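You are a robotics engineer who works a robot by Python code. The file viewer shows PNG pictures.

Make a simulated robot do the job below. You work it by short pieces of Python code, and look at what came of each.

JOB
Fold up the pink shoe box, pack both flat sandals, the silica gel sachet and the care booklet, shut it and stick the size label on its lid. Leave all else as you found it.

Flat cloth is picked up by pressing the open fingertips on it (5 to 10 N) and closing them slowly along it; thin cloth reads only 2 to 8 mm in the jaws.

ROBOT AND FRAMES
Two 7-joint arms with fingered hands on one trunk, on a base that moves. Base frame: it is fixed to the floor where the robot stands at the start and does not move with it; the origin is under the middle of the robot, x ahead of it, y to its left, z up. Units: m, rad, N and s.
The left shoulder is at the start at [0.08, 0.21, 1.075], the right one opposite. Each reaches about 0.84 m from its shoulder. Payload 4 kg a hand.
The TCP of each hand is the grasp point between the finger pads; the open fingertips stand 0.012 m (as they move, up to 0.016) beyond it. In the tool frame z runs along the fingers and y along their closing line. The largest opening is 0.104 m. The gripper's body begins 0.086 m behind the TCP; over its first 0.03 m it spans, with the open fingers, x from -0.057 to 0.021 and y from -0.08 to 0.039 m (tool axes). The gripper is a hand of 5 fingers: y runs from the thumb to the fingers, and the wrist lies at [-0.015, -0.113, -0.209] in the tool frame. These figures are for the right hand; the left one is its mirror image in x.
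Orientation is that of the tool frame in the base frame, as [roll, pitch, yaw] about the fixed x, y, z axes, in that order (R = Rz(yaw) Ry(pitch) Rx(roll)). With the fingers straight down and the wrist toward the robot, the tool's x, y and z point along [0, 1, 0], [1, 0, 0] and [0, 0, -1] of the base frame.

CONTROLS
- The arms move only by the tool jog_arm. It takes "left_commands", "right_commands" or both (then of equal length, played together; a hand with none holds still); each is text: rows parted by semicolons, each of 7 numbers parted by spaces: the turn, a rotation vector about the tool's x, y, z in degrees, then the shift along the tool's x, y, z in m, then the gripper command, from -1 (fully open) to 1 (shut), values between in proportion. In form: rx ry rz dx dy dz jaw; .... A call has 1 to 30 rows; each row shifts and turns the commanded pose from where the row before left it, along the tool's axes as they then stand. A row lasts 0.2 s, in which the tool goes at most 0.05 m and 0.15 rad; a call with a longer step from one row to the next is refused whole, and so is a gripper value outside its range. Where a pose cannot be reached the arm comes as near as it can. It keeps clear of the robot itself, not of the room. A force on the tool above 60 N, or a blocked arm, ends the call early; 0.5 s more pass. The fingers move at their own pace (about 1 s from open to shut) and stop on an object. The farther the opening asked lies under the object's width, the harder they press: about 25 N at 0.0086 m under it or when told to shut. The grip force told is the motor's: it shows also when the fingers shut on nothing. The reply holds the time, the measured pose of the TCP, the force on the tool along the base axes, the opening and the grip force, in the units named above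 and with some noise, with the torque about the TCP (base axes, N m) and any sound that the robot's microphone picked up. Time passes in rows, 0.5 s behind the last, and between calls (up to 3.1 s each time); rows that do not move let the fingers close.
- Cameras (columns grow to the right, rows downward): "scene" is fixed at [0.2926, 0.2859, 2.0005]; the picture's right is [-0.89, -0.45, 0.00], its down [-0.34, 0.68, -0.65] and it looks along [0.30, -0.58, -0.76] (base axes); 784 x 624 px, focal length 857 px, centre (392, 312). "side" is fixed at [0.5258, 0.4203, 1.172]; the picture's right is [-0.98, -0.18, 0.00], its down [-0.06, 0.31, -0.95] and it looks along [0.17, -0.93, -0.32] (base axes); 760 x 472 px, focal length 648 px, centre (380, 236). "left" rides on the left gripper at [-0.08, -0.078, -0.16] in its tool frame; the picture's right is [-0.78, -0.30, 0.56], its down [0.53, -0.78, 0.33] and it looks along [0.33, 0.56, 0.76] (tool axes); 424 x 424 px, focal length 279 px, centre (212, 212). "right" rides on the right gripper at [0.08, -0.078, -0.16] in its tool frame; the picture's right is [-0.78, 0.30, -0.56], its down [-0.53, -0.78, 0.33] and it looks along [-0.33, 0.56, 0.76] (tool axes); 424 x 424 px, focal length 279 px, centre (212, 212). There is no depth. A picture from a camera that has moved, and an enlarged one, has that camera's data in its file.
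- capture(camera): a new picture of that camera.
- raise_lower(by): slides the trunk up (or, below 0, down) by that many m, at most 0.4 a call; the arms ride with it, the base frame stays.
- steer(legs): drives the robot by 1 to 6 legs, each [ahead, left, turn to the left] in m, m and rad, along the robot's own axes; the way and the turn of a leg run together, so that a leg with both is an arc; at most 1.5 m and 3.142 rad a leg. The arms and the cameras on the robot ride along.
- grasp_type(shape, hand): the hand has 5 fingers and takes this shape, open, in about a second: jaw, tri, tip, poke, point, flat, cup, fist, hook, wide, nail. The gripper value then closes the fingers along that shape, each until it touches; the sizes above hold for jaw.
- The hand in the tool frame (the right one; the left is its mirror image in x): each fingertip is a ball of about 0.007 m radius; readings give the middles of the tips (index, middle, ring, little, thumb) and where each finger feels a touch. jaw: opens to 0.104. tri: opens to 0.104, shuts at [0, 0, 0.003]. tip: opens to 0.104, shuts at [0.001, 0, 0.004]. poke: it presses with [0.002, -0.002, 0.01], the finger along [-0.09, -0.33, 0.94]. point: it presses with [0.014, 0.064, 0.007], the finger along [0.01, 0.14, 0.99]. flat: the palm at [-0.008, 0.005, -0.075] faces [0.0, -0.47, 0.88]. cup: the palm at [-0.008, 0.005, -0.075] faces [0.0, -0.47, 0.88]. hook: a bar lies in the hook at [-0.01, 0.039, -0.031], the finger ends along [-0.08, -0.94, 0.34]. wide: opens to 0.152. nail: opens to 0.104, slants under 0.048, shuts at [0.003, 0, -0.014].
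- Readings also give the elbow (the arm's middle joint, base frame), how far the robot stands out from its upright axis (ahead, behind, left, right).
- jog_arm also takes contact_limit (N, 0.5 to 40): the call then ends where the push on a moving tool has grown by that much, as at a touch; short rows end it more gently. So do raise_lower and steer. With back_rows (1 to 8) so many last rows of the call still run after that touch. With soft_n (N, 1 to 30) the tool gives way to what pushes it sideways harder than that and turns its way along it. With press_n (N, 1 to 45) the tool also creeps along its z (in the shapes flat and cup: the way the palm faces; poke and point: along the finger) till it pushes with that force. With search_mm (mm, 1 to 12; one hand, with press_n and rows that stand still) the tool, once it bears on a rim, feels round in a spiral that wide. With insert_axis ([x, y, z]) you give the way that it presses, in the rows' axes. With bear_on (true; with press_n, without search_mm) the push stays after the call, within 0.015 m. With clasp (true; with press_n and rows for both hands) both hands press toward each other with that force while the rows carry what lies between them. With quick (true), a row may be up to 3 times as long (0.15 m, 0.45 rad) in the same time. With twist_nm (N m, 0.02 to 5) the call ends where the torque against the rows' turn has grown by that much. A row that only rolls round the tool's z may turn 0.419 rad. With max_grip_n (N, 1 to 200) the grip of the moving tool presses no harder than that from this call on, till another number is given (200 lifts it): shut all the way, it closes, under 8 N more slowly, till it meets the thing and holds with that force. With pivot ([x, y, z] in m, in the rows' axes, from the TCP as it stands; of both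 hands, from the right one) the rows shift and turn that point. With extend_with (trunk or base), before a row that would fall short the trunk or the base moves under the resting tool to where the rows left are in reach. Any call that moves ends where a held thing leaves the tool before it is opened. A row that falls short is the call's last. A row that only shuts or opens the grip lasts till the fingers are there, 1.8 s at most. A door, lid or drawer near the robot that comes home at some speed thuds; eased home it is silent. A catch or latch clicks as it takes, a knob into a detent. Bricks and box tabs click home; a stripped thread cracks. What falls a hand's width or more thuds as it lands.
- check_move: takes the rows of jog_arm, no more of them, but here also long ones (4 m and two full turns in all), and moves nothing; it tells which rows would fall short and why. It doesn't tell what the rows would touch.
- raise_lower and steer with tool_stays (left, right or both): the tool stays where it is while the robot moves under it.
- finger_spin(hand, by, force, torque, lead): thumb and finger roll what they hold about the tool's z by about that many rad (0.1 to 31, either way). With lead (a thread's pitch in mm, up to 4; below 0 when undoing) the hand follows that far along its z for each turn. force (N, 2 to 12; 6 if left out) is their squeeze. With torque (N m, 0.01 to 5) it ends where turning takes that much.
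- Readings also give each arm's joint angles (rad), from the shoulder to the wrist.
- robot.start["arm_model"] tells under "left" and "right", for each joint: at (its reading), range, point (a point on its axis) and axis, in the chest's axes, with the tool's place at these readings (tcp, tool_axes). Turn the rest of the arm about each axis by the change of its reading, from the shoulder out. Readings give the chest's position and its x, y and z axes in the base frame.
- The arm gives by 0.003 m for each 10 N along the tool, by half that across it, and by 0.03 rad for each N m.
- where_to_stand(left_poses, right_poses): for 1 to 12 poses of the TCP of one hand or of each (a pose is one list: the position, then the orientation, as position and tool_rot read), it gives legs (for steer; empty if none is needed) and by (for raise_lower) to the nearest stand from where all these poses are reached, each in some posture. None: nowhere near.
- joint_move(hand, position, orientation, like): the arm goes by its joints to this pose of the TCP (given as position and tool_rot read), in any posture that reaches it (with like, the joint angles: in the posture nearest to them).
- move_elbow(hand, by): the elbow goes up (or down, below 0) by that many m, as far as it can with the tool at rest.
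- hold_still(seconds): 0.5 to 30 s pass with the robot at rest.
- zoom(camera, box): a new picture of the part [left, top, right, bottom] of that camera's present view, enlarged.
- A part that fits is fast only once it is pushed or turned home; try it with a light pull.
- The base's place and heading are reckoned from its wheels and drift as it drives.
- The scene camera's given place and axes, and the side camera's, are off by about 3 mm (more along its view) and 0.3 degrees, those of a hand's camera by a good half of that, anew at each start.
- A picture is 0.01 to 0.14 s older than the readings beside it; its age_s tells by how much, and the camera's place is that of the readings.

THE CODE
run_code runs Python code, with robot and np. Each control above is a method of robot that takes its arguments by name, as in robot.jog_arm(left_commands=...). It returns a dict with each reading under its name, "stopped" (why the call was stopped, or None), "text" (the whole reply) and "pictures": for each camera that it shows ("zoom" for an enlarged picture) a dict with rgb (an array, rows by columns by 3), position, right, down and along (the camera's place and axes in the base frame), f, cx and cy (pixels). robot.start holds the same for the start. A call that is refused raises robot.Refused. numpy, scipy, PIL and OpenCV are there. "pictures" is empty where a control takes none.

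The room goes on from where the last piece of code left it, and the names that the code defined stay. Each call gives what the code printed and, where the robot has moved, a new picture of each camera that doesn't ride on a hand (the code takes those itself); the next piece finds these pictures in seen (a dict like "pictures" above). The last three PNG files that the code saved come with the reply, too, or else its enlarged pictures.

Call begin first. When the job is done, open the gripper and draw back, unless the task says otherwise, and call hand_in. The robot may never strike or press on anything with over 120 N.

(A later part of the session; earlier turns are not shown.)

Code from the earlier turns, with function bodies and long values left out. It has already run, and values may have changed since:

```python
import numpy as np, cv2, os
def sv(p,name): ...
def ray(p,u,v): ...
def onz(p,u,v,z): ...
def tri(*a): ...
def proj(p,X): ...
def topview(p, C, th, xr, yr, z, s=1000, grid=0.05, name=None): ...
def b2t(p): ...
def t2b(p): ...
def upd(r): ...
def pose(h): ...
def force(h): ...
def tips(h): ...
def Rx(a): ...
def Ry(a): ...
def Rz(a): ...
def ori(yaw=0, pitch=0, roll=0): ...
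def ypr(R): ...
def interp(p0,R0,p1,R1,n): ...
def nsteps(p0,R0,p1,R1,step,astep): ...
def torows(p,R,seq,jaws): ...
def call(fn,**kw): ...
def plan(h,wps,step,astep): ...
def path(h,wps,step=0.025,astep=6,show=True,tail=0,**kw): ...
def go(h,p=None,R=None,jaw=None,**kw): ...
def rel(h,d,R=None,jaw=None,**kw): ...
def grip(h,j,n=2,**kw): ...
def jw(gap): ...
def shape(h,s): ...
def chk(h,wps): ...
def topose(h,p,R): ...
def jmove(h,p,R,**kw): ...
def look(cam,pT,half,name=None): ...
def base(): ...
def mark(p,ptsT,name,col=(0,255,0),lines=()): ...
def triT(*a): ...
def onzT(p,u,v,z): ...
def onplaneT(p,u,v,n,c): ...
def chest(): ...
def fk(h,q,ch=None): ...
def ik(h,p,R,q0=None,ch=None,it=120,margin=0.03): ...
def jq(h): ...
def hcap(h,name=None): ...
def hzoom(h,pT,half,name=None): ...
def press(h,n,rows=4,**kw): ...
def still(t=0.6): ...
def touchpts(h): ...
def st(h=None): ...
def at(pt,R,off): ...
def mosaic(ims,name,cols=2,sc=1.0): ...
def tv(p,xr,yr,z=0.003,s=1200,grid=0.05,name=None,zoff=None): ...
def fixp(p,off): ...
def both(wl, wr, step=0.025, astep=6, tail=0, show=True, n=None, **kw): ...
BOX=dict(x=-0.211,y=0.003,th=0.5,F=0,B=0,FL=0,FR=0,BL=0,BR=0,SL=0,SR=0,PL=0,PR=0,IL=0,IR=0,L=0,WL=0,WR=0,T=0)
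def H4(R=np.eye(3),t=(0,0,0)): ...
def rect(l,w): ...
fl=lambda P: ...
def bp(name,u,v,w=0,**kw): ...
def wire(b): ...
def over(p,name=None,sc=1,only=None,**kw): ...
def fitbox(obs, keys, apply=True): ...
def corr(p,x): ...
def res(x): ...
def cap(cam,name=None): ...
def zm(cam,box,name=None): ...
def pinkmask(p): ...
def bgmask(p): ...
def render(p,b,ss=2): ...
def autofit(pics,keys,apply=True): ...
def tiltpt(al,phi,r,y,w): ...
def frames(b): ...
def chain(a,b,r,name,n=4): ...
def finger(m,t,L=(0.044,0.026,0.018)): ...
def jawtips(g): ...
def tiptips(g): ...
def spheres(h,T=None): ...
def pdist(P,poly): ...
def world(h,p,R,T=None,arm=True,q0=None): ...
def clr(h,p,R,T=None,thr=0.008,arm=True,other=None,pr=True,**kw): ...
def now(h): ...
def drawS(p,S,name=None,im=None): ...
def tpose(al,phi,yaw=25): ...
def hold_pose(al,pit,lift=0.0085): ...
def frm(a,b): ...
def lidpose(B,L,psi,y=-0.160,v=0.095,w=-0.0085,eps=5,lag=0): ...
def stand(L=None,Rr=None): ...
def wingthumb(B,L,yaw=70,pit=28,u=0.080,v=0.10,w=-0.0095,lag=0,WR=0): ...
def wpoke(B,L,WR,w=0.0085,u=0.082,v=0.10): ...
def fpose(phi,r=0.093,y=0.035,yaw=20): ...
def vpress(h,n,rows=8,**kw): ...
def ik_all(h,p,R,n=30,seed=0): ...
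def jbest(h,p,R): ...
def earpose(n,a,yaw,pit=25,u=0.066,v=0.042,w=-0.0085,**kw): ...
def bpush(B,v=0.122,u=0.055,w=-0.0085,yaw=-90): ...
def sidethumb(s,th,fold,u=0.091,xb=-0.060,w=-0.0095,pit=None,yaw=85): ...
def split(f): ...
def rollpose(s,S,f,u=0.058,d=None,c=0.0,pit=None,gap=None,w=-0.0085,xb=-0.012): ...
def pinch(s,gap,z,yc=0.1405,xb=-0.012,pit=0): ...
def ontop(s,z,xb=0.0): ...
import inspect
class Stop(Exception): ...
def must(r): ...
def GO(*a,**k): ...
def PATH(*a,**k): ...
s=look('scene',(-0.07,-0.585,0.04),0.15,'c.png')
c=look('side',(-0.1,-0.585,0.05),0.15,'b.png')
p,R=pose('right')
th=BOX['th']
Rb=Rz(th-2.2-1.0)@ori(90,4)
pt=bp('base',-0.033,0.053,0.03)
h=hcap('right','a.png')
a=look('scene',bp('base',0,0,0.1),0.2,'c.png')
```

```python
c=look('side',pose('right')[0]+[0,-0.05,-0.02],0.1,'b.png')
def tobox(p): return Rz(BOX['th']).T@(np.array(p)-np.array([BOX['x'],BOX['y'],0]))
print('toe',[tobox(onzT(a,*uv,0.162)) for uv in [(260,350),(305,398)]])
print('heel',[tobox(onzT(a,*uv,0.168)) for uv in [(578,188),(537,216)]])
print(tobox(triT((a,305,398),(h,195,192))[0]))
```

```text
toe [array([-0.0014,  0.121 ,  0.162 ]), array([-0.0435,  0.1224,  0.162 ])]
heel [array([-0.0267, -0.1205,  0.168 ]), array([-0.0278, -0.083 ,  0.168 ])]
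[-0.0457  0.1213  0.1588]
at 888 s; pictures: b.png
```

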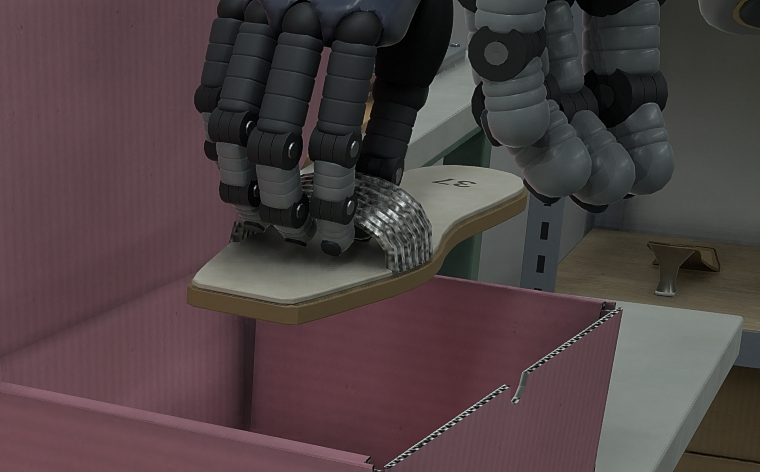

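```python
pt=bp('base',-0.044,0.0525,0.03)
GO('right',pt+[0,0,0.11],Rb,1,step=0.012)
r=go('right',pt+[0,0,0.025],Rb,1,step=0.01,contact_limit=2)
a=look('scene',bp('base',0,0,0.05),0.18,'c.png')
if not r['stopped']:
    r=go('right',pt+[0,0,-0.004],Rb,1,step=0.004,contact_limit=2)
a=look('scene',bp('base',0,0,0.05),0.18,'b.png')
h=hcap('right','a.png')
```

```text
right p [-0.1769 -0.0344  0.141 ] ypr [79.4  3.9  0.3] F [-0.4 -0.  -2. ]  gap 0.0214 gf 15.2 jaw {'I': array([-0.1802, -0.02  ,  0.1434]), 'M': array([-0.1635, -0.0222,  0.1442]), 'R': array([-0.1473, -0.0256,  0.1424]), 'T': array([-0.1814, -0.0542,  0.1464])}
right p [-0.1707 -0.0356  0.0566] ypr [79.3  4.  -0.2] F [-0.3  0.8 -1.2]  gap 0.0213 gf 15.1 jaw {'I': array([-0.1749, -0.021 ,  0.0579]), 'M': array([-0.1576, -0.0243,  0.0591]), 'R': array([-0.1406, -0.027 ,  0.0598]), 'T': array([-0.175 , -0.056 ,  0.0622])}
  >> stopped in row 8 (right hand): the force on the tool changed by as much as was asked; the commanded pose now lies on the row's line, as far along as the tool got
right p [-0.1731 -0.0382  0.0287] ypr [79.2  4.2 -0. ] F [-0.2 -0.4  0.8]  gap 0.0214 gf 15.4 jaw {'I': array([-0.1771, -0.0241,  0.0315]), 'M': array([-0.1608, -0.0268,  0.0324]), 'R': array([-0.1436, -0.0294,  0.0314]), 'T': array([-0.1779, -0.058 ,  0.0345])}
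at 896 s; pictures: scene, side, c.png, b.png, a.png
```

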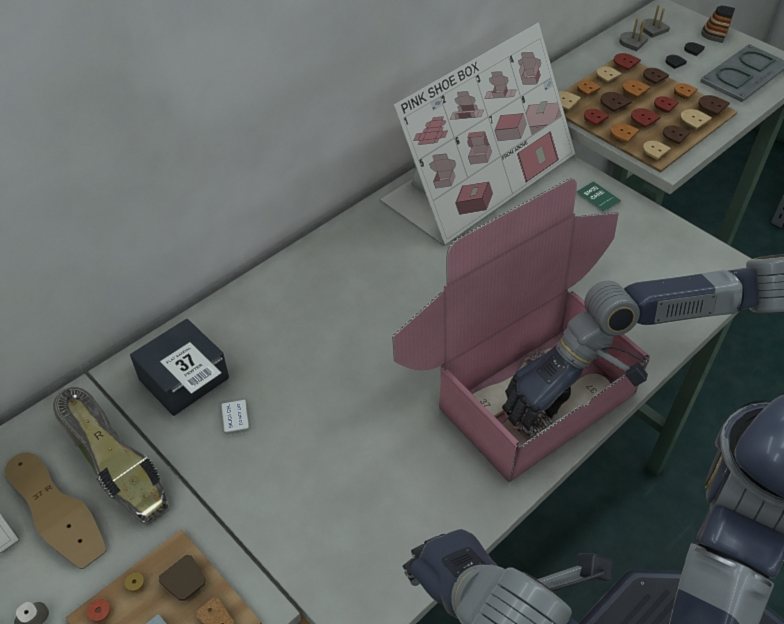

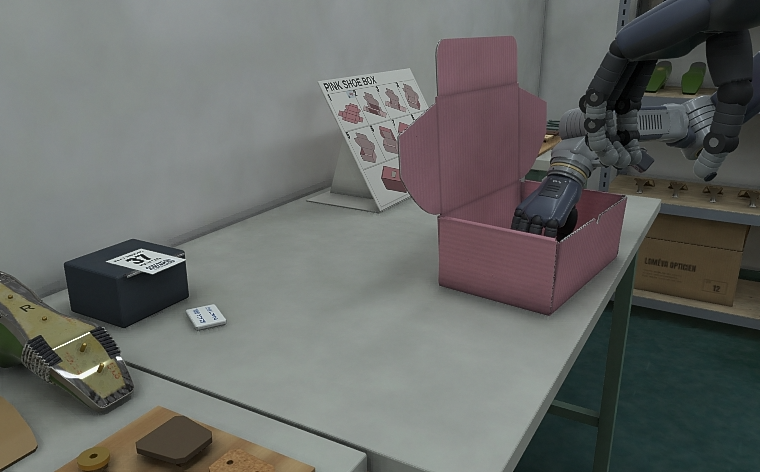

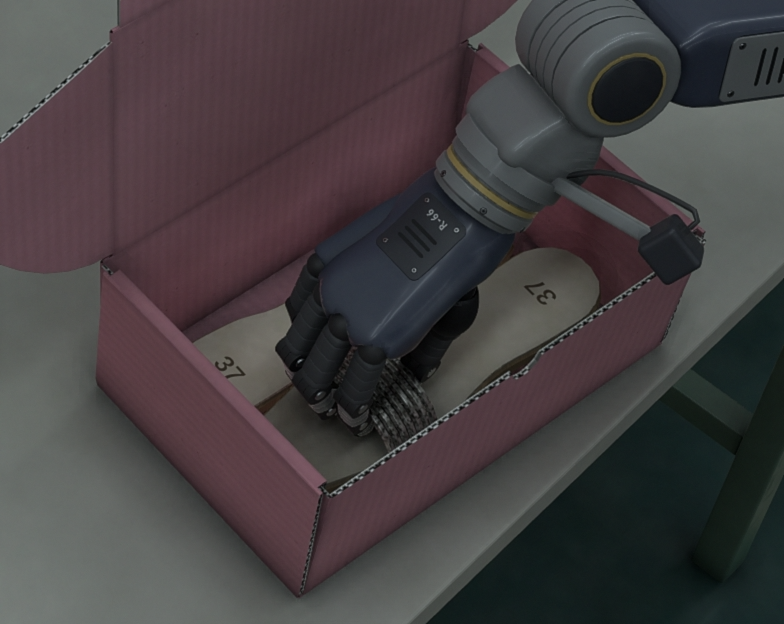

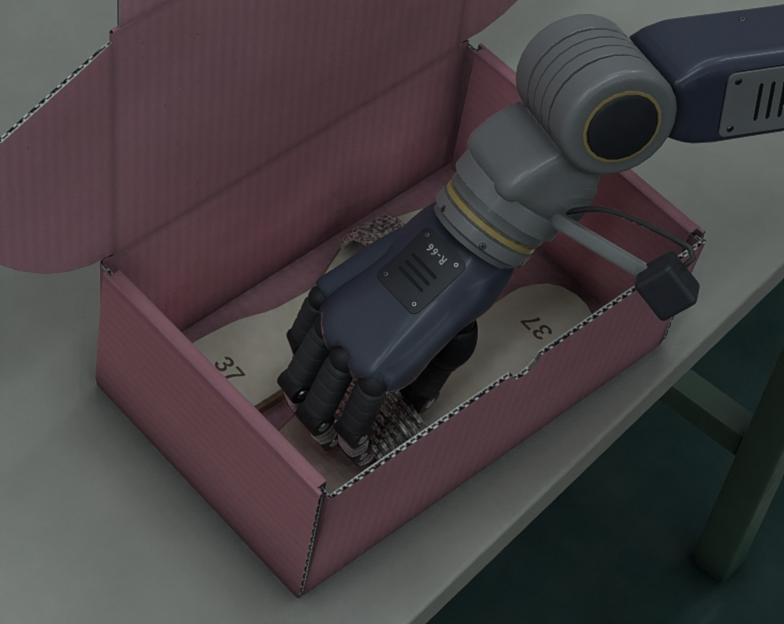

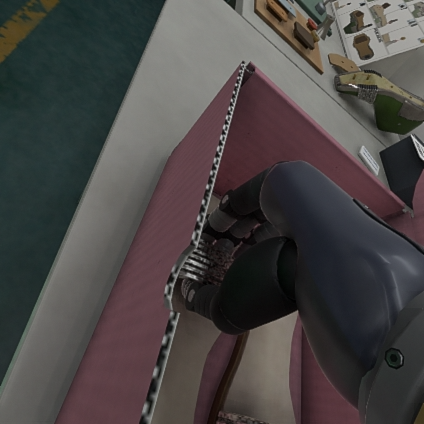

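```python
p,_=pose('right'); ex=Rz(th)@np.array([1.,0,0]); ey=Rz(th)@np.array([0,1.,0])
PATH('right',[(p+[0,0,0.003],Rb,1),(p+[0,0,0.003]+0.019*ex+0.002*ey,Rb,1)],step=0.003,tail=2)
a=look('scene',bp('base',0,0,0.05),0.18,'b.png')
h=hcap('right','a.png')
```

```text
right p [-0.1537 -0.0388  0.0307] ypr [79.7  3.5 -0.2] F [-0.8  0.3 -0.5] m gap 0.0209 gf 14.8 jaw {'I': array([-0.1578, -0.0255,  0.0342]), 'M': array([-0.1414, -0.0272,  0.0346]), 'R': array([-0.1254, -0.03  ,  0.0336]), 'T': array([-0.1595, -0.0584,  0.0345])}
at 898 s; pictures: scene, side, b.png, a.png
```

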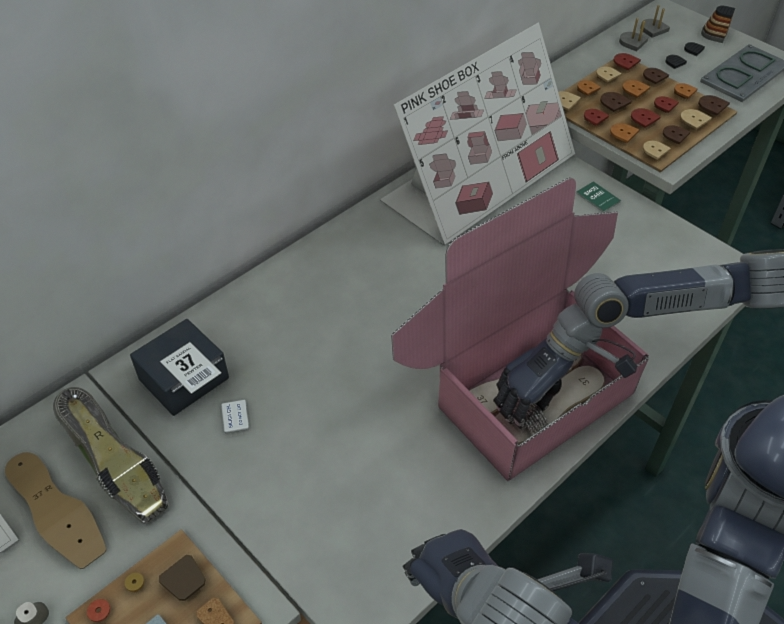

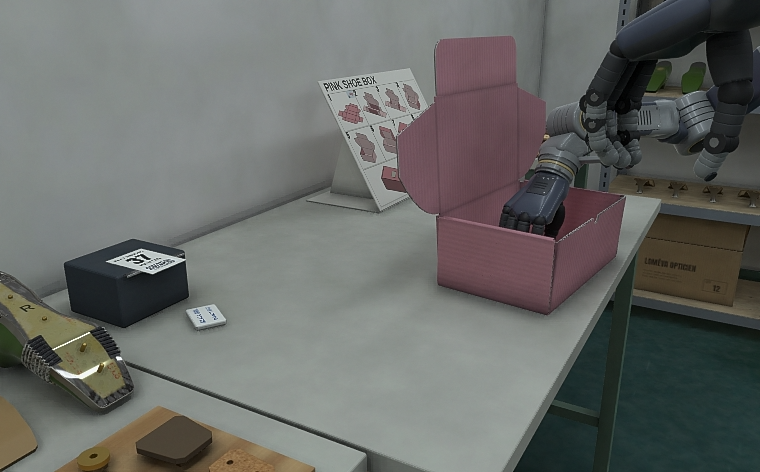

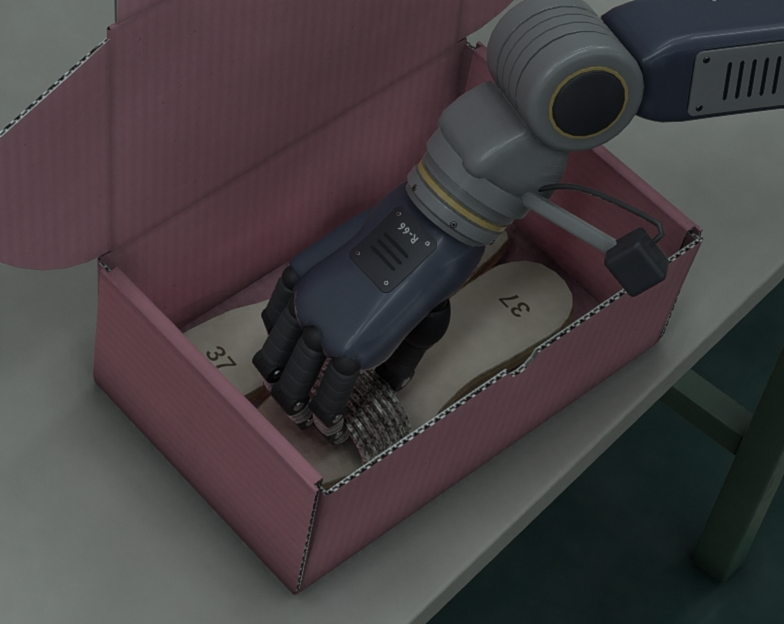

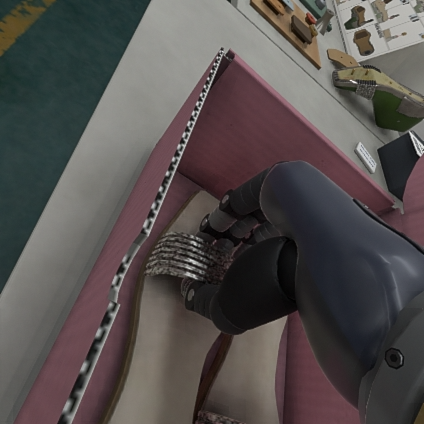

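```python
p,_=pose('right')
r=go('right',p+[0,0,-0.002],Rb,1,step=0.002)
grip('right',jw(0.056),4)
def UP(h,z,**k):
    for i in range(3):
        p,R=pose(h)
        r=go(h,np.array([p[0],p[1],z]),R,**k)
        if not r['stopped']: return r
        if 'held thing left' not in r['stopped']: raise Stop(r['stopped'])
    raise Stop('repeated')
UP('right',0.17,step=0.012)
h=hcap('right','a.png')
```

```text
right p [-0.154  -0.0379  0.0306] ypr [79.6  4.2  0. ] F [-1.6  0.4 -0.7]  gap 0.0209 gf 15.0 jaw {'I': array([-0.1589, -0.0241,  0.0339]), 'M': array([-0.1414, -0.026 ,  0.0349]), 'R': array([-0.1245, -0.0293,  0.0339]), 'T': array([-0.1596, -0.0576,  0.0343])}
right p [-0.1537 -0.037   0.0294] ypr [79.7  4.  -0.1] F [-0.3  0.  -0.2] m gap 0.0535 gf 0.0 jaw 
right p [-0.1544 -0.0387  0.17  ] ypr [79.7  4.  -0.1] F [0.5 0.3 0.8]  gap 0.0535 gf 0.0 jaw
at 904 s; pictures: scene, side, a.png
```

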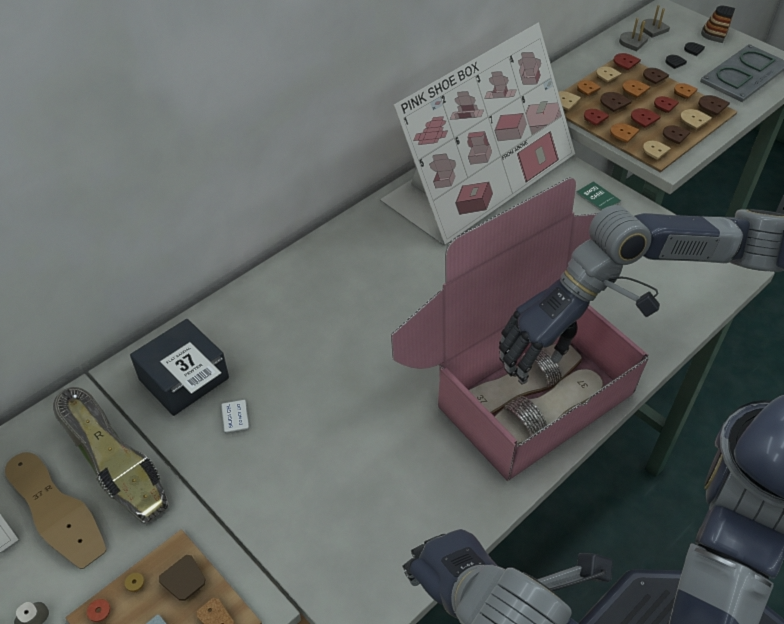

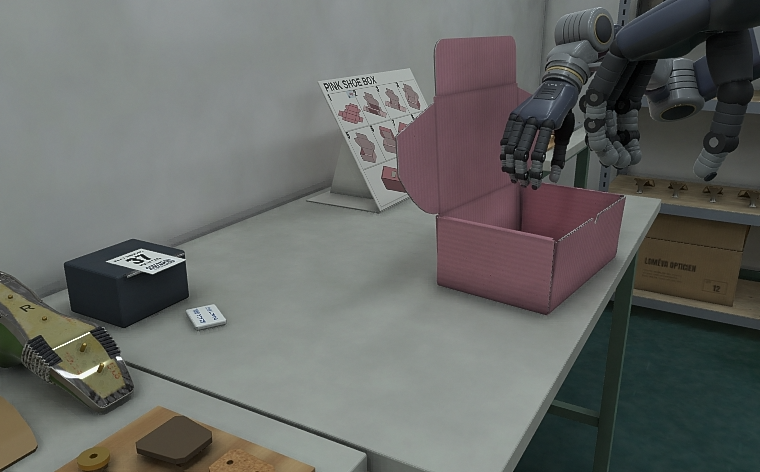

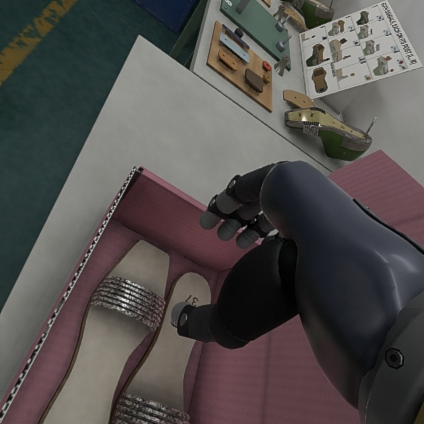

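```python
GO('right',np.array([-0.30,-0.33,0.24]),ori(30,0))
a=look('scene',(0.23,0.30,0.02),0.11,'a.png')
t=tv(a,(0.13,0.27),(0.23,0.37),z=0.008,s=4000,grid=0.01,name='b.png')
c=look('side',(0.25,0.31,0.04),0.11,'c.png')
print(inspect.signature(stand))
```

```text
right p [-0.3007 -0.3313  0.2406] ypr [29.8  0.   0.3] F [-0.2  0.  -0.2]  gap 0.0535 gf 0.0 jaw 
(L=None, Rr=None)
at 907 s; pictures: scene, side, a.png, b.png, c.png
```

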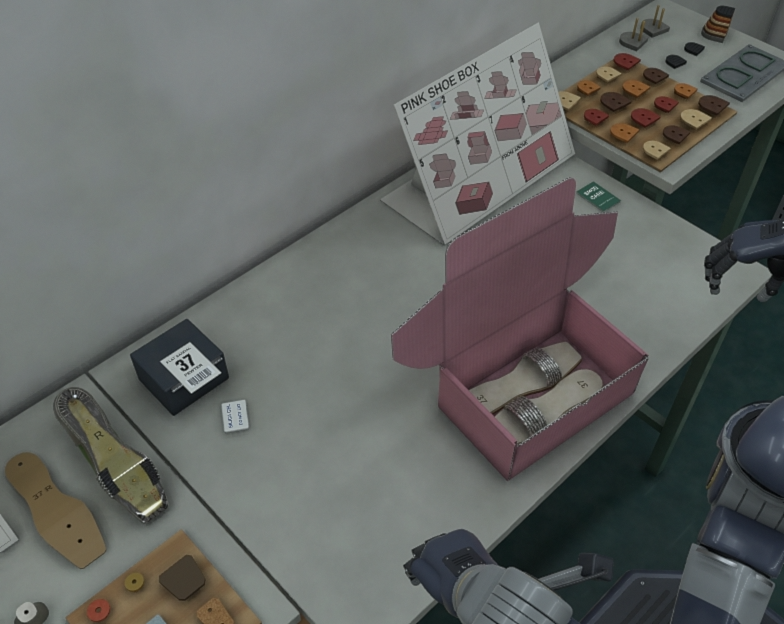

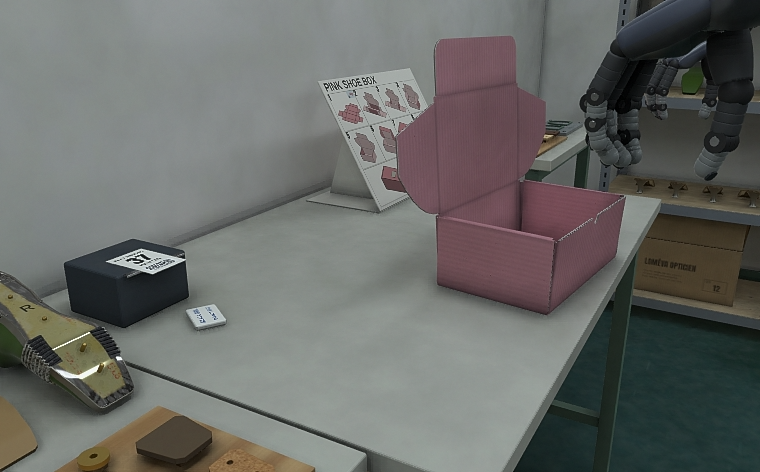

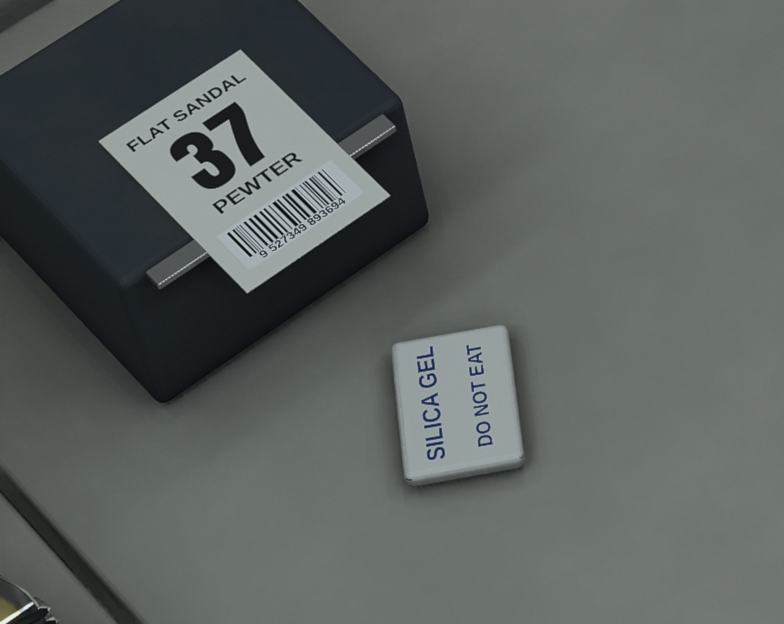

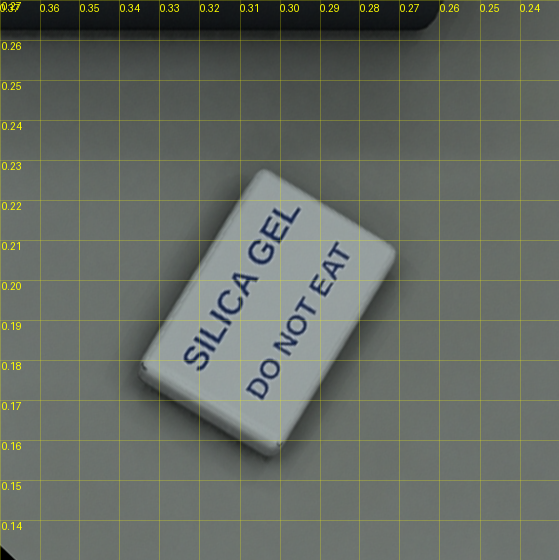

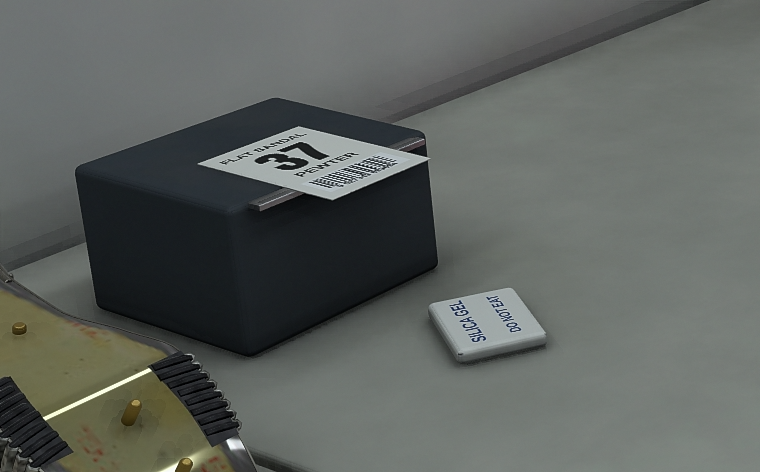

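```python
LAB={}
for n,u,v in [('FL',(247,293),(332,200)),('FR',(391,196),(430,158)),('BL',(99,140),(197,163)),('BR',(241,50),(301,127)),('barL',(158,288),(257,209)),('barR',(396,127),(425,141)),('dFLbot',(163,402),(250,356)),('sachFL',(408,480),(460,356)),('sachFR',(523,457),(546,335))]:
    LAB[n]=triT((a,*u),(c,*v)); print(n,LAB[n])
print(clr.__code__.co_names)
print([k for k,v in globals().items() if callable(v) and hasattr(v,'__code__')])
```

```text
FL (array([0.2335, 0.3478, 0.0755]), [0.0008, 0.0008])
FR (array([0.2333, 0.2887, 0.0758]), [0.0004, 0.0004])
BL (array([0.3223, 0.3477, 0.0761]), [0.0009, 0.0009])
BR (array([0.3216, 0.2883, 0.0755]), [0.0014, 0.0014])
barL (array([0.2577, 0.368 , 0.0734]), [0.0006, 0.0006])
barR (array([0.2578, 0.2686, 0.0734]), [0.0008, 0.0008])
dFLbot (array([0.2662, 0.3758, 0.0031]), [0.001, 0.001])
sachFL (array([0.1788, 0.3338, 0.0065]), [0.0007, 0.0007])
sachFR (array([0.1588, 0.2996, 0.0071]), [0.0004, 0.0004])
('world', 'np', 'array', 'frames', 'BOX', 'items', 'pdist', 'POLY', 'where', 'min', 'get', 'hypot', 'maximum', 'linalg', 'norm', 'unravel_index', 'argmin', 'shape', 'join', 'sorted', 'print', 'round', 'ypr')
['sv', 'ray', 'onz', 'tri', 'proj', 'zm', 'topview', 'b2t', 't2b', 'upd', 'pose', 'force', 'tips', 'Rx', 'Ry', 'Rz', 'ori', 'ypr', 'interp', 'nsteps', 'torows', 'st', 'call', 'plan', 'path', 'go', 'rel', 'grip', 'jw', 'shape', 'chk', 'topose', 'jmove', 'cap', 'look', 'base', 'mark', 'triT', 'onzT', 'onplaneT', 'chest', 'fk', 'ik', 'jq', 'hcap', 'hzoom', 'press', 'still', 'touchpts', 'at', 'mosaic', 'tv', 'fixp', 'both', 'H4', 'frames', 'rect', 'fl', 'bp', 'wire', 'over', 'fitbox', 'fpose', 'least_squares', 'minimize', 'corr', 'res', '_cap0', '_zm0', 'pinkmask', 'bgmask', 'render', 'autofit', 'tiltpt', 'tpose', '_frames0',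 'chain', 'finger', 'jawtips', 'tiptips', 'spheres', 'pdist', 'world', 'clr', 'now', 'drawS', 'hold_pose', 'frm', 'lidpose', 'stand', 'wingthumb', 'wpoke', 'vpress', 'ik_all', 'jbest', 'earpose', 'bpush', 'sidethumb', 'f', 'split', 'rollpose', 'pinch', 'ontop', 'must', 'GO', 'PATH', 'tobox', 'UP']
at 907 s; pictures: none, as the robot has not moved
```

```python
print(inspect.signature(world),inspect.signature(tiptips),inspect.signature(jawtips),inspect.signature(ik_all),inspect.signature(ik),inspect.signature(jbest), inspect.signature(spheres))
w=world('left',np.array([0,0,0.]),ori(0,0),tiptips(0.05))
print(type(w), [getattr(x,'shape',len(x)) for x in w]); print(w[0][:3],w[1][:3],w[2][:3] if len(w)>2 else '')
print(ori(0,0,20))
```

```text
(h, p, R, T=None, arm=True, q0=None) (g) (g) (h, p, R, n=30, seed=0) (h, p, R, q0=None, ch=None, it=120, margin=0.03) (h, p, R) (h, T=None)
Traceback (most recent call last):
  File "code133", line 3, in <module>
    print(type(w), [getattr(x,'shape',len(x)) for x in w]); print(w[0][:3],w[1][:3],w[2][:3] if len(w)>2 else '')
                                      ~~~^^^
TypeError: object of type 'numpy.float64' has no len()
at 907 s; pictures: none, as the robot has not moved
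```

```python
print(len(w)); print([np.shape(x) for x in w]); print(w[0] if len(w)>5 else [np.array(x)[:3] for x in w])
print(ori(0,0,20)); print(tiptips(0.05))
```

```text
2
Traceback (most recent call last):
  File "code134", line 1, in <module>
    print(len(w)); print([np.shape(x) for x in w]); print(w[0] if len(w)>5 else [np.array(x)[:3] for x in w])
                          ~~~~~~~~^^^
ValueError: setting an array element with a sequence. The requested array has an inhomogeneous shape after 2 dimensions. The detected shape was (80, 3) + inhomogeneous part.
at 907 s; pictures: none, as the robot has not moved
```

```python
print(w[0][0],w[0][40],w[0][-1]); print(w[1]); print([x[0] if isinstance(x[0],str) else x[-1] for x in w[0]])
print(ori(0,0,20)); print(tiptips(0.05))
```

```text
(array([-0.015,  0.035,  0.1  ]), 0.018, 'palm') (array([0.0214, 0.0265, 0.055 ]), 0.009, 'R1') (array([-0.3656,  0.176 ,  0.1789]), 0.062, 'elbow')
3.509480188747196e-06
['palm', 'palm', 'palm', 'palm', 'palm', 'palm', 'palm', 'knuck', 'knuck', 'knuck', 'knuck', 'knuck', 'ring', 'wrist', 'cam', 'cam', 'I1', 'I1', 'I1', 'I1', 'I1', 'I2', 'I2', 'I2', 'I3', 'I3', 'I3', 'M1', 'M1', 'M1', 'M1', 'M1', 'M2', 'M2', 'M2', 'M3', 'M3', 'M3', 'R1', 'R1', 'R1', 'R1', 'R1', 'R2', 'R2', 'R2', 'R3', 'R3', 'R3', 'L1', 'L1', 'L1', 'L1', 'L1', 'L2', 'L2', 'L2', 'L3', 'L3', 'L3', 'T0', 'T1', 'T1', 'T1', 'T1', 'T2', 'T2', 'T2', 'T2', 'T3', 'T3', 'T3', 'fore', 'fore', 'fore', 'fore', 'fore', 'fore', 'fore', 'elbow']
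[[ 0.      1.      0.    ]
 [ 0.9397  0.      0.342 ]
 [ 0.342   0.     -0.9397]]
[[ 0.001  0.032  0.004]
 [-0.009 -0.004 -0.047]
 [-0.025 -0.007 -0.055]
 [-0.037 -0.008 -0.061]
 [ 0.    -0.033  0.003]]
at 907 s; pictures: none, as the robot has not moved
```

```python
def boxd(c,lo,hi): 
    d=np.maximum(np.maximum(np.array(lo)-c,c-np.array(hi)),0); return np.linalg.norm(d)
def dclr(h,p,R,T):
    S,e=world(h,np.array(p),R,T)
    d1=min((boxd(c,(0.263,0.259,0),(0.39,0.378,0.075))-r,n) for c,r,n in S)
    d2=min((boxd(c,(0.2334,0.288,0.075),(0.322,0.348,0.076))-r,n) for c,r,n in S)
    d3=min((c[2]-r,n) for c,r,n in S)
    return (round(d1[0]*1000),d1[1]),(round(d2[0]*1000),d2[1]),(round(d3[0]*1000),d3[1]),round(e,4)
S0=np.array([0.193,0.303,0.012])
for yaw,roll in [(58,0),(58,-15),(58,-25),(58,-35),(-122,20),(-122,30)]:
    print(yaw,roll,dclr('left',S0,ori(yaw,0,roll),tiptips(0.052)))
R58=ori(58,0,-25)
print(stand([(S0,R58),(S0+[0,0,0.12],R58)]))
print(base())
```

```text
58 0 ((34, 'I1'), (10, 'I1'), (1, 'I3'), np.float64(0.0735))
58 -15 ((41, 'I2'), (22, 'I1'), (1, 'T3'), np.float64(0.05))
58 -25 ((42, 'I2'), (28, 'I1'), (1, 'T3'), np.float64(0.0377))
58 -35 ((43, 'I3'), (35, 'I1'), (2, 'T3'), np.float64(0.0293))
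-122 20 ((41, 'L2'), (13, 'L2'), (1, 'I3'), np.float64(0.1744))
-122 30 ((43, 'T3'), (20, 'L2'), (1, 'I3'), np.float64(0.1649))
legs: [[0.15, 0.0, 0.0]]
by: -0.1
{'stopped': None, 'text': 'legs: [[0.15, 0.0, 0.0]]\nby: -0.1', 'legs': [[0.15, 0.0, 0.0]], 'by': -0.1, 'pictures': {}}
(array([-0.5971, -0.1533]), np.float64(-0.09101275805812697), 1.1914)
at 907 s; pictures: scene, side
```

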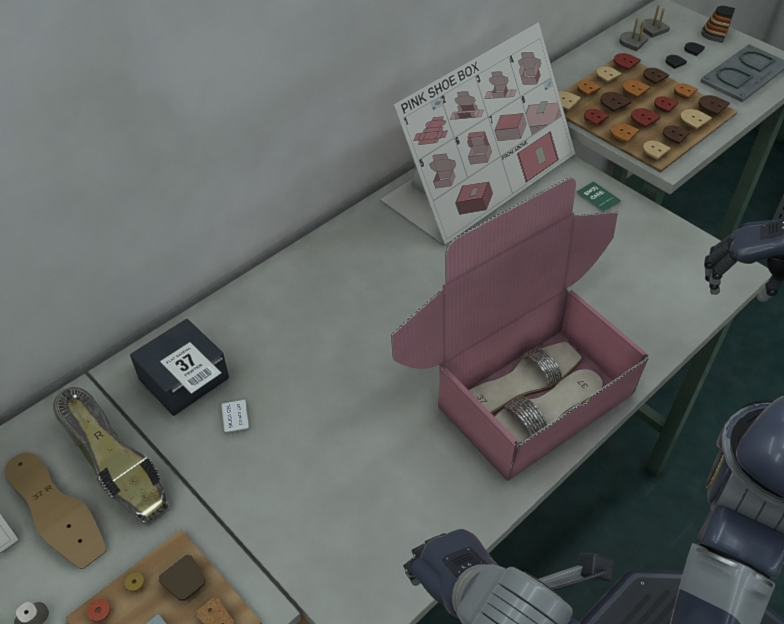

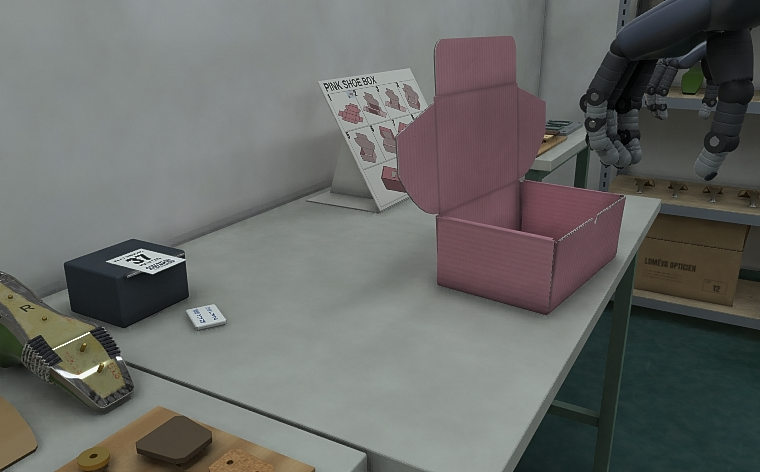

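```python
GO('right',np.array([-0.33,-0.40,0.30]),ori(30,0))
GO('left',np.array([-0.28,0.20,0.30]),ori(0,10))
must(call('steer',legs=[[0.042,0.15,0]]))
must(call('raise_lower',by=-0.07))
print(base()); st('left'); st('right')
for yaw,roll in [(58,-15),(58,-25),(58,-35)]:
    R=ori(yaw,0,roll)
    print(yaw,roll,dclr('left',S0,R,tiptips(0.052)))
    print(ik('left',S0,R)); 
    chk('left',[(S0+[-0.1,0,0.14],R,0),(S0+[0,0,0.1],R,0),(S0,R,0)])
    clr('left',S0,R,tiptips(0.052),thr=0.05)
```

```text
right p [-0.331  -0.398   0.2998] ypr [29.9  0.   0.2] F [-0.  -0.2 -0.3]  gap 0.0535 gf 0.1 jaw 
left p [-0.2787  0.2014  0.2985] ypr [ 0.  10.2 -0.2] F [-0.6 -0.3 -0.3]  gap 0.0445 gf 0.0 jaw 
(array([-0.5621,  0.0004]), np.float64(-0.20560431708429172), 1.1222)
left p [-0.2353  0.3522  0.2296] ypr [-0.  10.1 -0.1] F [-0.6  0.1  0. ]  gap 0.0445 gf 0.0 jaw 
right p [-0.29   -0.2477  0.2292] ypr [29.7  0.1 -0.2] F [ 0.3 -0.1  0.3]  gap 0.0535 gf 0.0 jaw 
58 -15 ((41, 'I2'), (22, 'I1'), (1, 'T3'), np.float64(0.0002))
(array([ 0.242 ,  1.1807, -0.9142,  0.494 ,  0.2578, -1.0706,  1.4146]), np.float64(0.00016032421683881296))
every row is in reach
left fingertips at the last pose, as now bent (base frame): [[0.92, -0.317, 0.79], [0.91, -0.304, 0.786], [0.9, -0.289, 0.785], [0.891, -0.274, 0.793], [0.87, -0.349, 0.79]]
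l [0.193 0.303 0.012] [ 58.  -0. -15.] T3/table:1 I3/table:1 I2/table:16 T2/table:17 R1/table:28 R2/table:29 L1/table:31 M2/table:32 L2/table:32 M3/table:33
58 -25 ((42, 'I2'), (28, 'I1'), (1, 'T3'), np.float64(0.0001))
(array([ 0.3575,  1.0604, -0.8829,  0.7049,  0.1978, -0.9902,  1.4999]), np.float64(0.00013643677774738286))
every row is in reach
left fingertips at the last pose, as now bent (base frame): [[0.921, -0.317, 0.792], [0.911, -0.305, 0.785], [0.901, -0.291, 0.781], [0.891, -0.275, 0.785], [0.87, -0.35, 0.79]]
l [0.193 0.303 0.012] [ 58.  -0. -25.] T3/table:1 I3/table:2 I2/table:16 T2/table:17 R1/table:22 L1/table:22 R2/table:23 L2/table:23 R3/table:28 M2/table:29
58 -35 ((43, 'I3'), (35, 'I1'), (2, 'T3'), np.float64(0.0))
(array([ 0.4377,  0.9485, -0.8452,  0.8348,  0.1368, -0.861 ,  1.5693]), np.float64(1.4801838606488264e-05))
every row is in reach
left fingertips at the last pose, as now bent (base frame): [[0.921, -0.317, 0.793], [0.912, -0.306, 0.783], [0.903, -0.293, 0.777], [0.892, -0.276, 0.778], [0.87, -0.35, 0.791]]
l [0.193 0.303 0.012] [ 58.  -0. -35.] T3/table:2 I3/table:2 L1/table:13 L2/table:14 I2/table:15 R1/table:15 T2/table:15 R2/table:16 L3/table:20 R3/table:21
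at 914 s; pictures: scene, side
```

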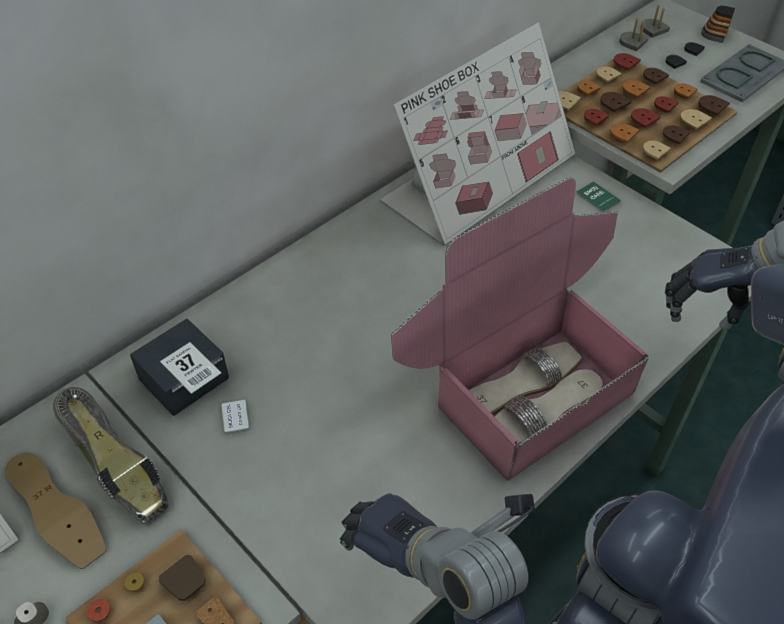

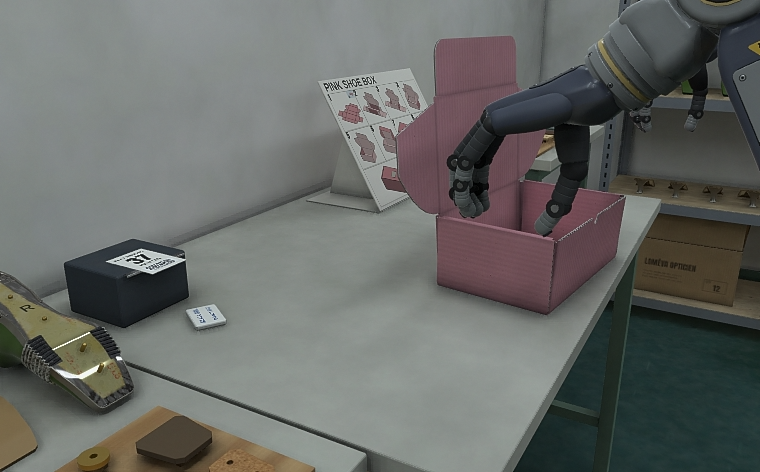

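```python
shape('left','tip')
R58=ori(58,0,-18)
wps=[(np.array([-0.05,0.37,0.16]),ori(0,10,-5),jw(0.055)),(np.array([0.12,0.35,0.11]),ori(35,0,-18),jw(0.055)),(np.array([0.18,0.305,0.06]),R58,jw(0.055))]
for p,R,j in wps:
    clr('left',p,R,tiptips(0.055),thr=0.05); print(dclr('left',p,R,tiptips(0.055)))
```

```text
l [-0.05  0.37  0.16] [ 0. 10. -5.] 
((284, 'I2'), (257, 'I3'), (94, 'elbow'), np.float64(0.0))
l [0.12 0.35 0.11] [ 35.  -0. -18.] 
((111, 'I2'), (84, 'I3'), (99, 'T3'), np.float64(0.0001))
l [0.18  0.305 0.06 ] [ 58.  -0. -18.] T3/table:49 I3/table:50
((54, 'I2'), (24, 'I2'), (49, 'T3'), np.float64(0.0))
at 915 s; pictures: scene, side
```

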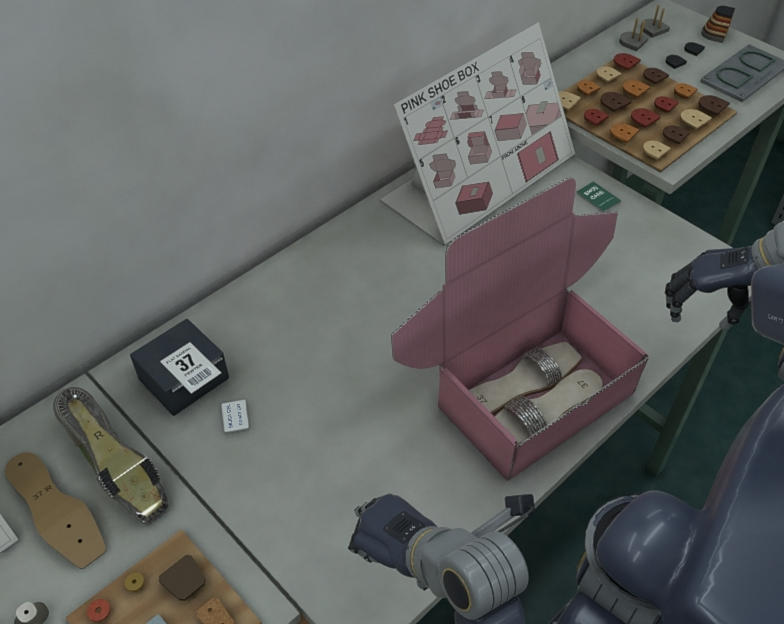

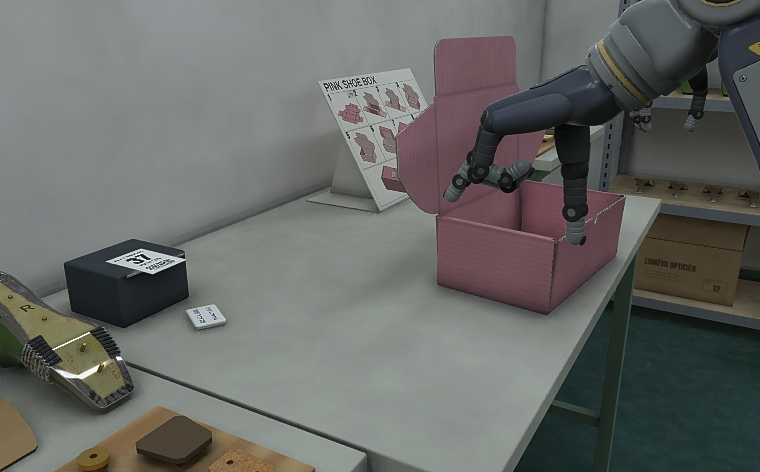

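```python
wps[-1]=(np.array([0.165,0.305,0.05]),R58,jw(0.055))
PATH('left',wps,step=0.02)
h=hcap('left','a.png')
t=tv(h,(0.13,0.27),(0.23,0.37),z=0.007,s=4000,grid=0.01,name='b.png')
print(tips('left'))
c=look('side',(0.2,0.31,0.04),0.11,'c.png')
```

```text
left p [0.1632 0.3039 0.05  ] ypr [ 57.8   0.1 -18. ] F [ 0.2 -0.6  1.2]  gap 0.0549 gf 0.1 tip 
[[0.1827 0.3336 0.0463]
 [0.1416 0.3125 0.0918]
 [0.1252 0.3191 0.0947]
 [0.1129 0.3252 0.0961]
 [0.1456 0.2731 0.047 ]]
at 921 s; pictures: scene, side, a.png, b.png, c.png
```

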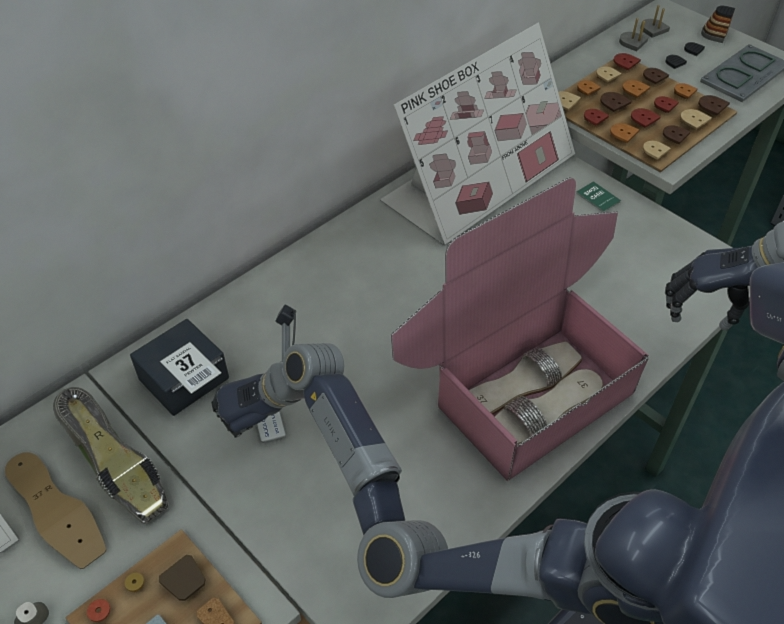

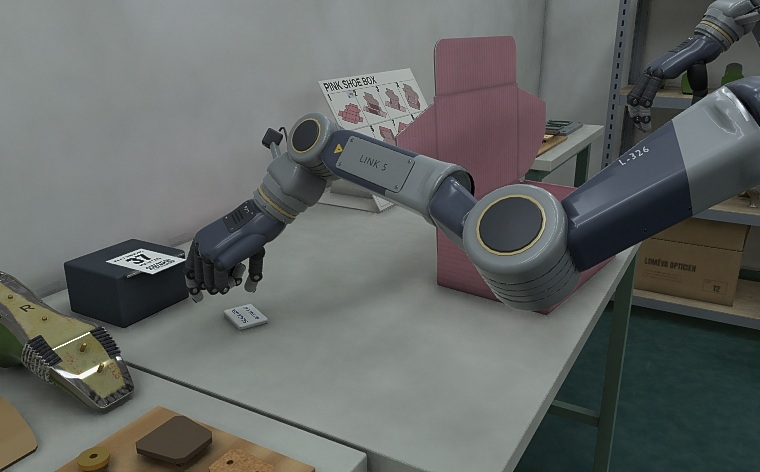

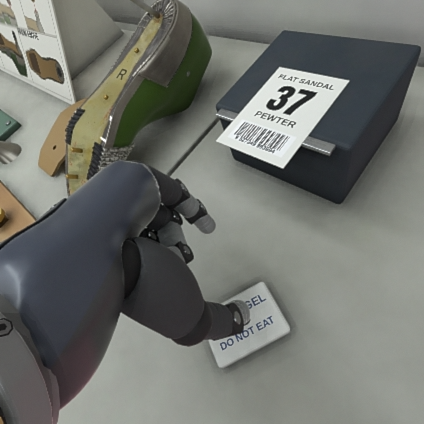

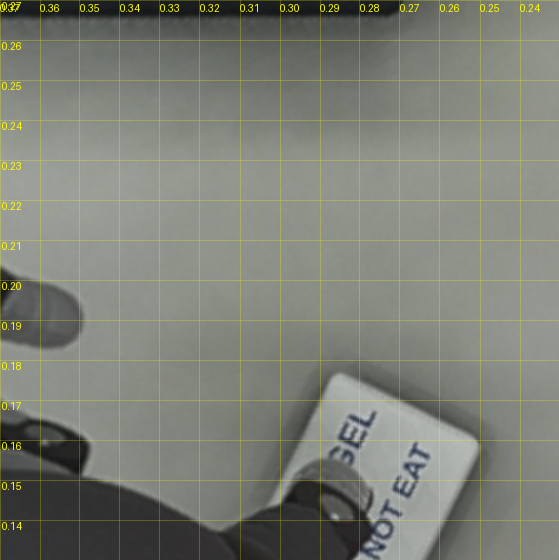

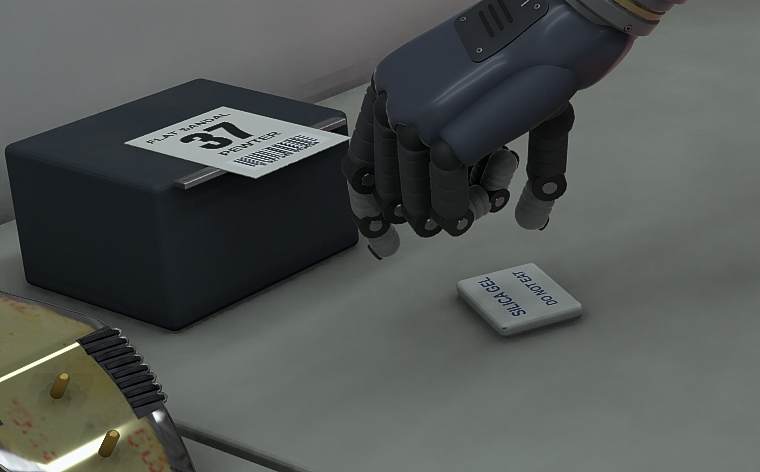

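```python
r=call('hold_still',seconds=1)
h=hcap('left')
t1=tv(h,(0.08,0.2),(0.22,0.34),z=0.007,s=4000,grid=0.01)
c=look('side',(0.14,0.28,0.01),0.06)
t2=tv(c,(0.08,0.2),(0.22,0.34),z=0.007,s=4000,grid=0.01)
mosaic([t1,t2],'a.png',2,1)
for uv in [(218,148),(282,170),(283,69),(350,80)]: print(onzT(h,*uv,0.0757))
```

```text
[0.2307 0.3516 0.0757]
[0.2343 0.2983 0.0757]
[0.3227 0.354  0.0757]
[0.325  0.2989 0.0757]
at 922 s; pictures: scene, side, a.png
```

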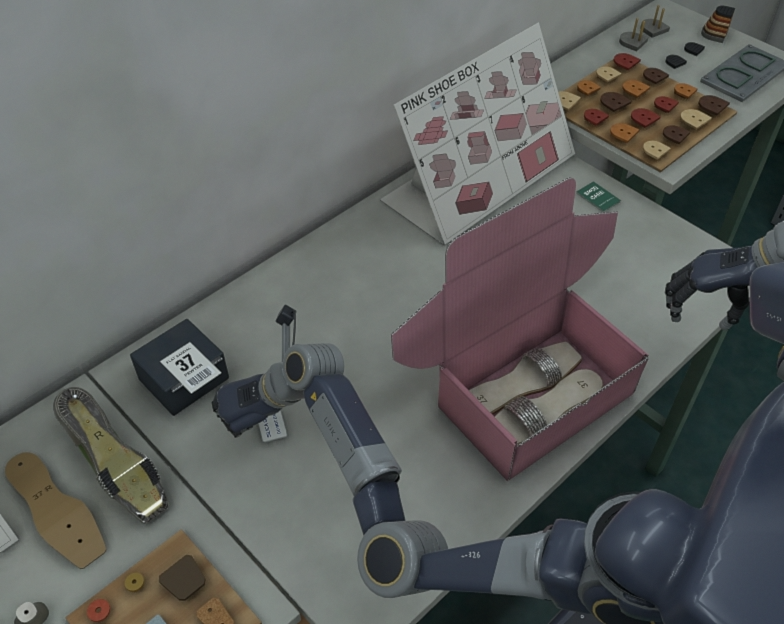

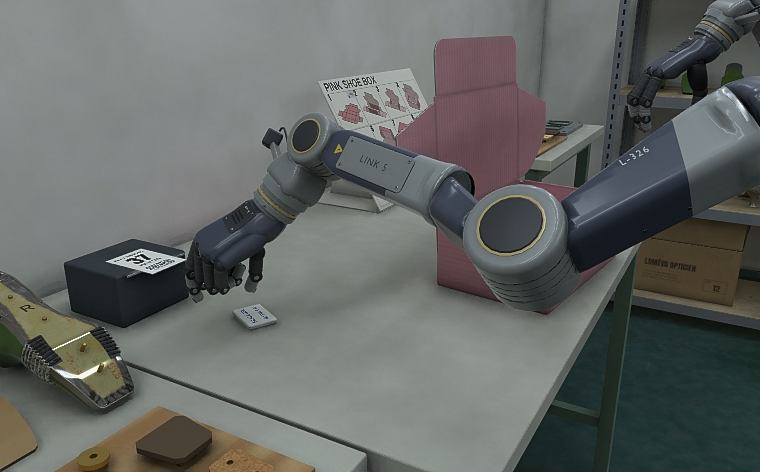

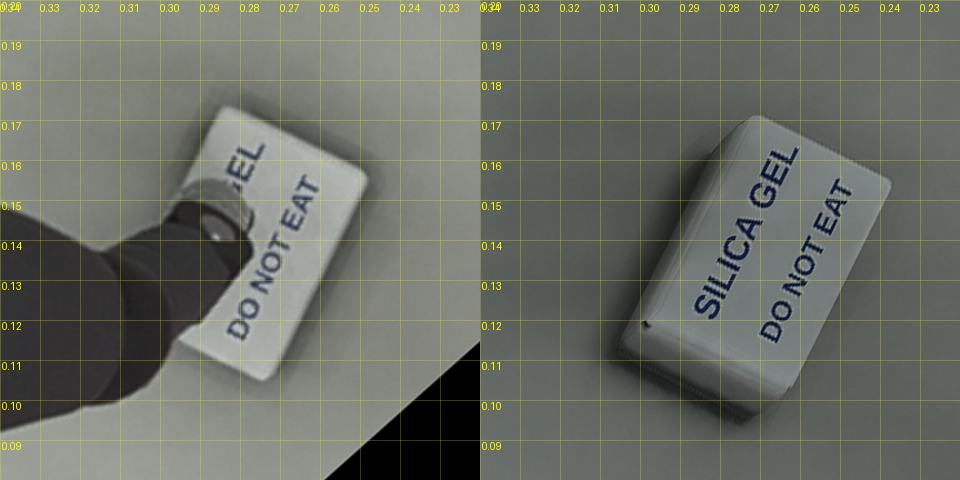

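```python
r=call('hold_still',seconds=2)
h=hcap('left')
t2=tv(h,(0.08,0.2),(0.22,0.34),z=0.007,s=4000,grid=0.01)
mosaic([t1,t2],'a.png',2,1)
```

```text
at 924 s; pictures: scene, side, a.png
```

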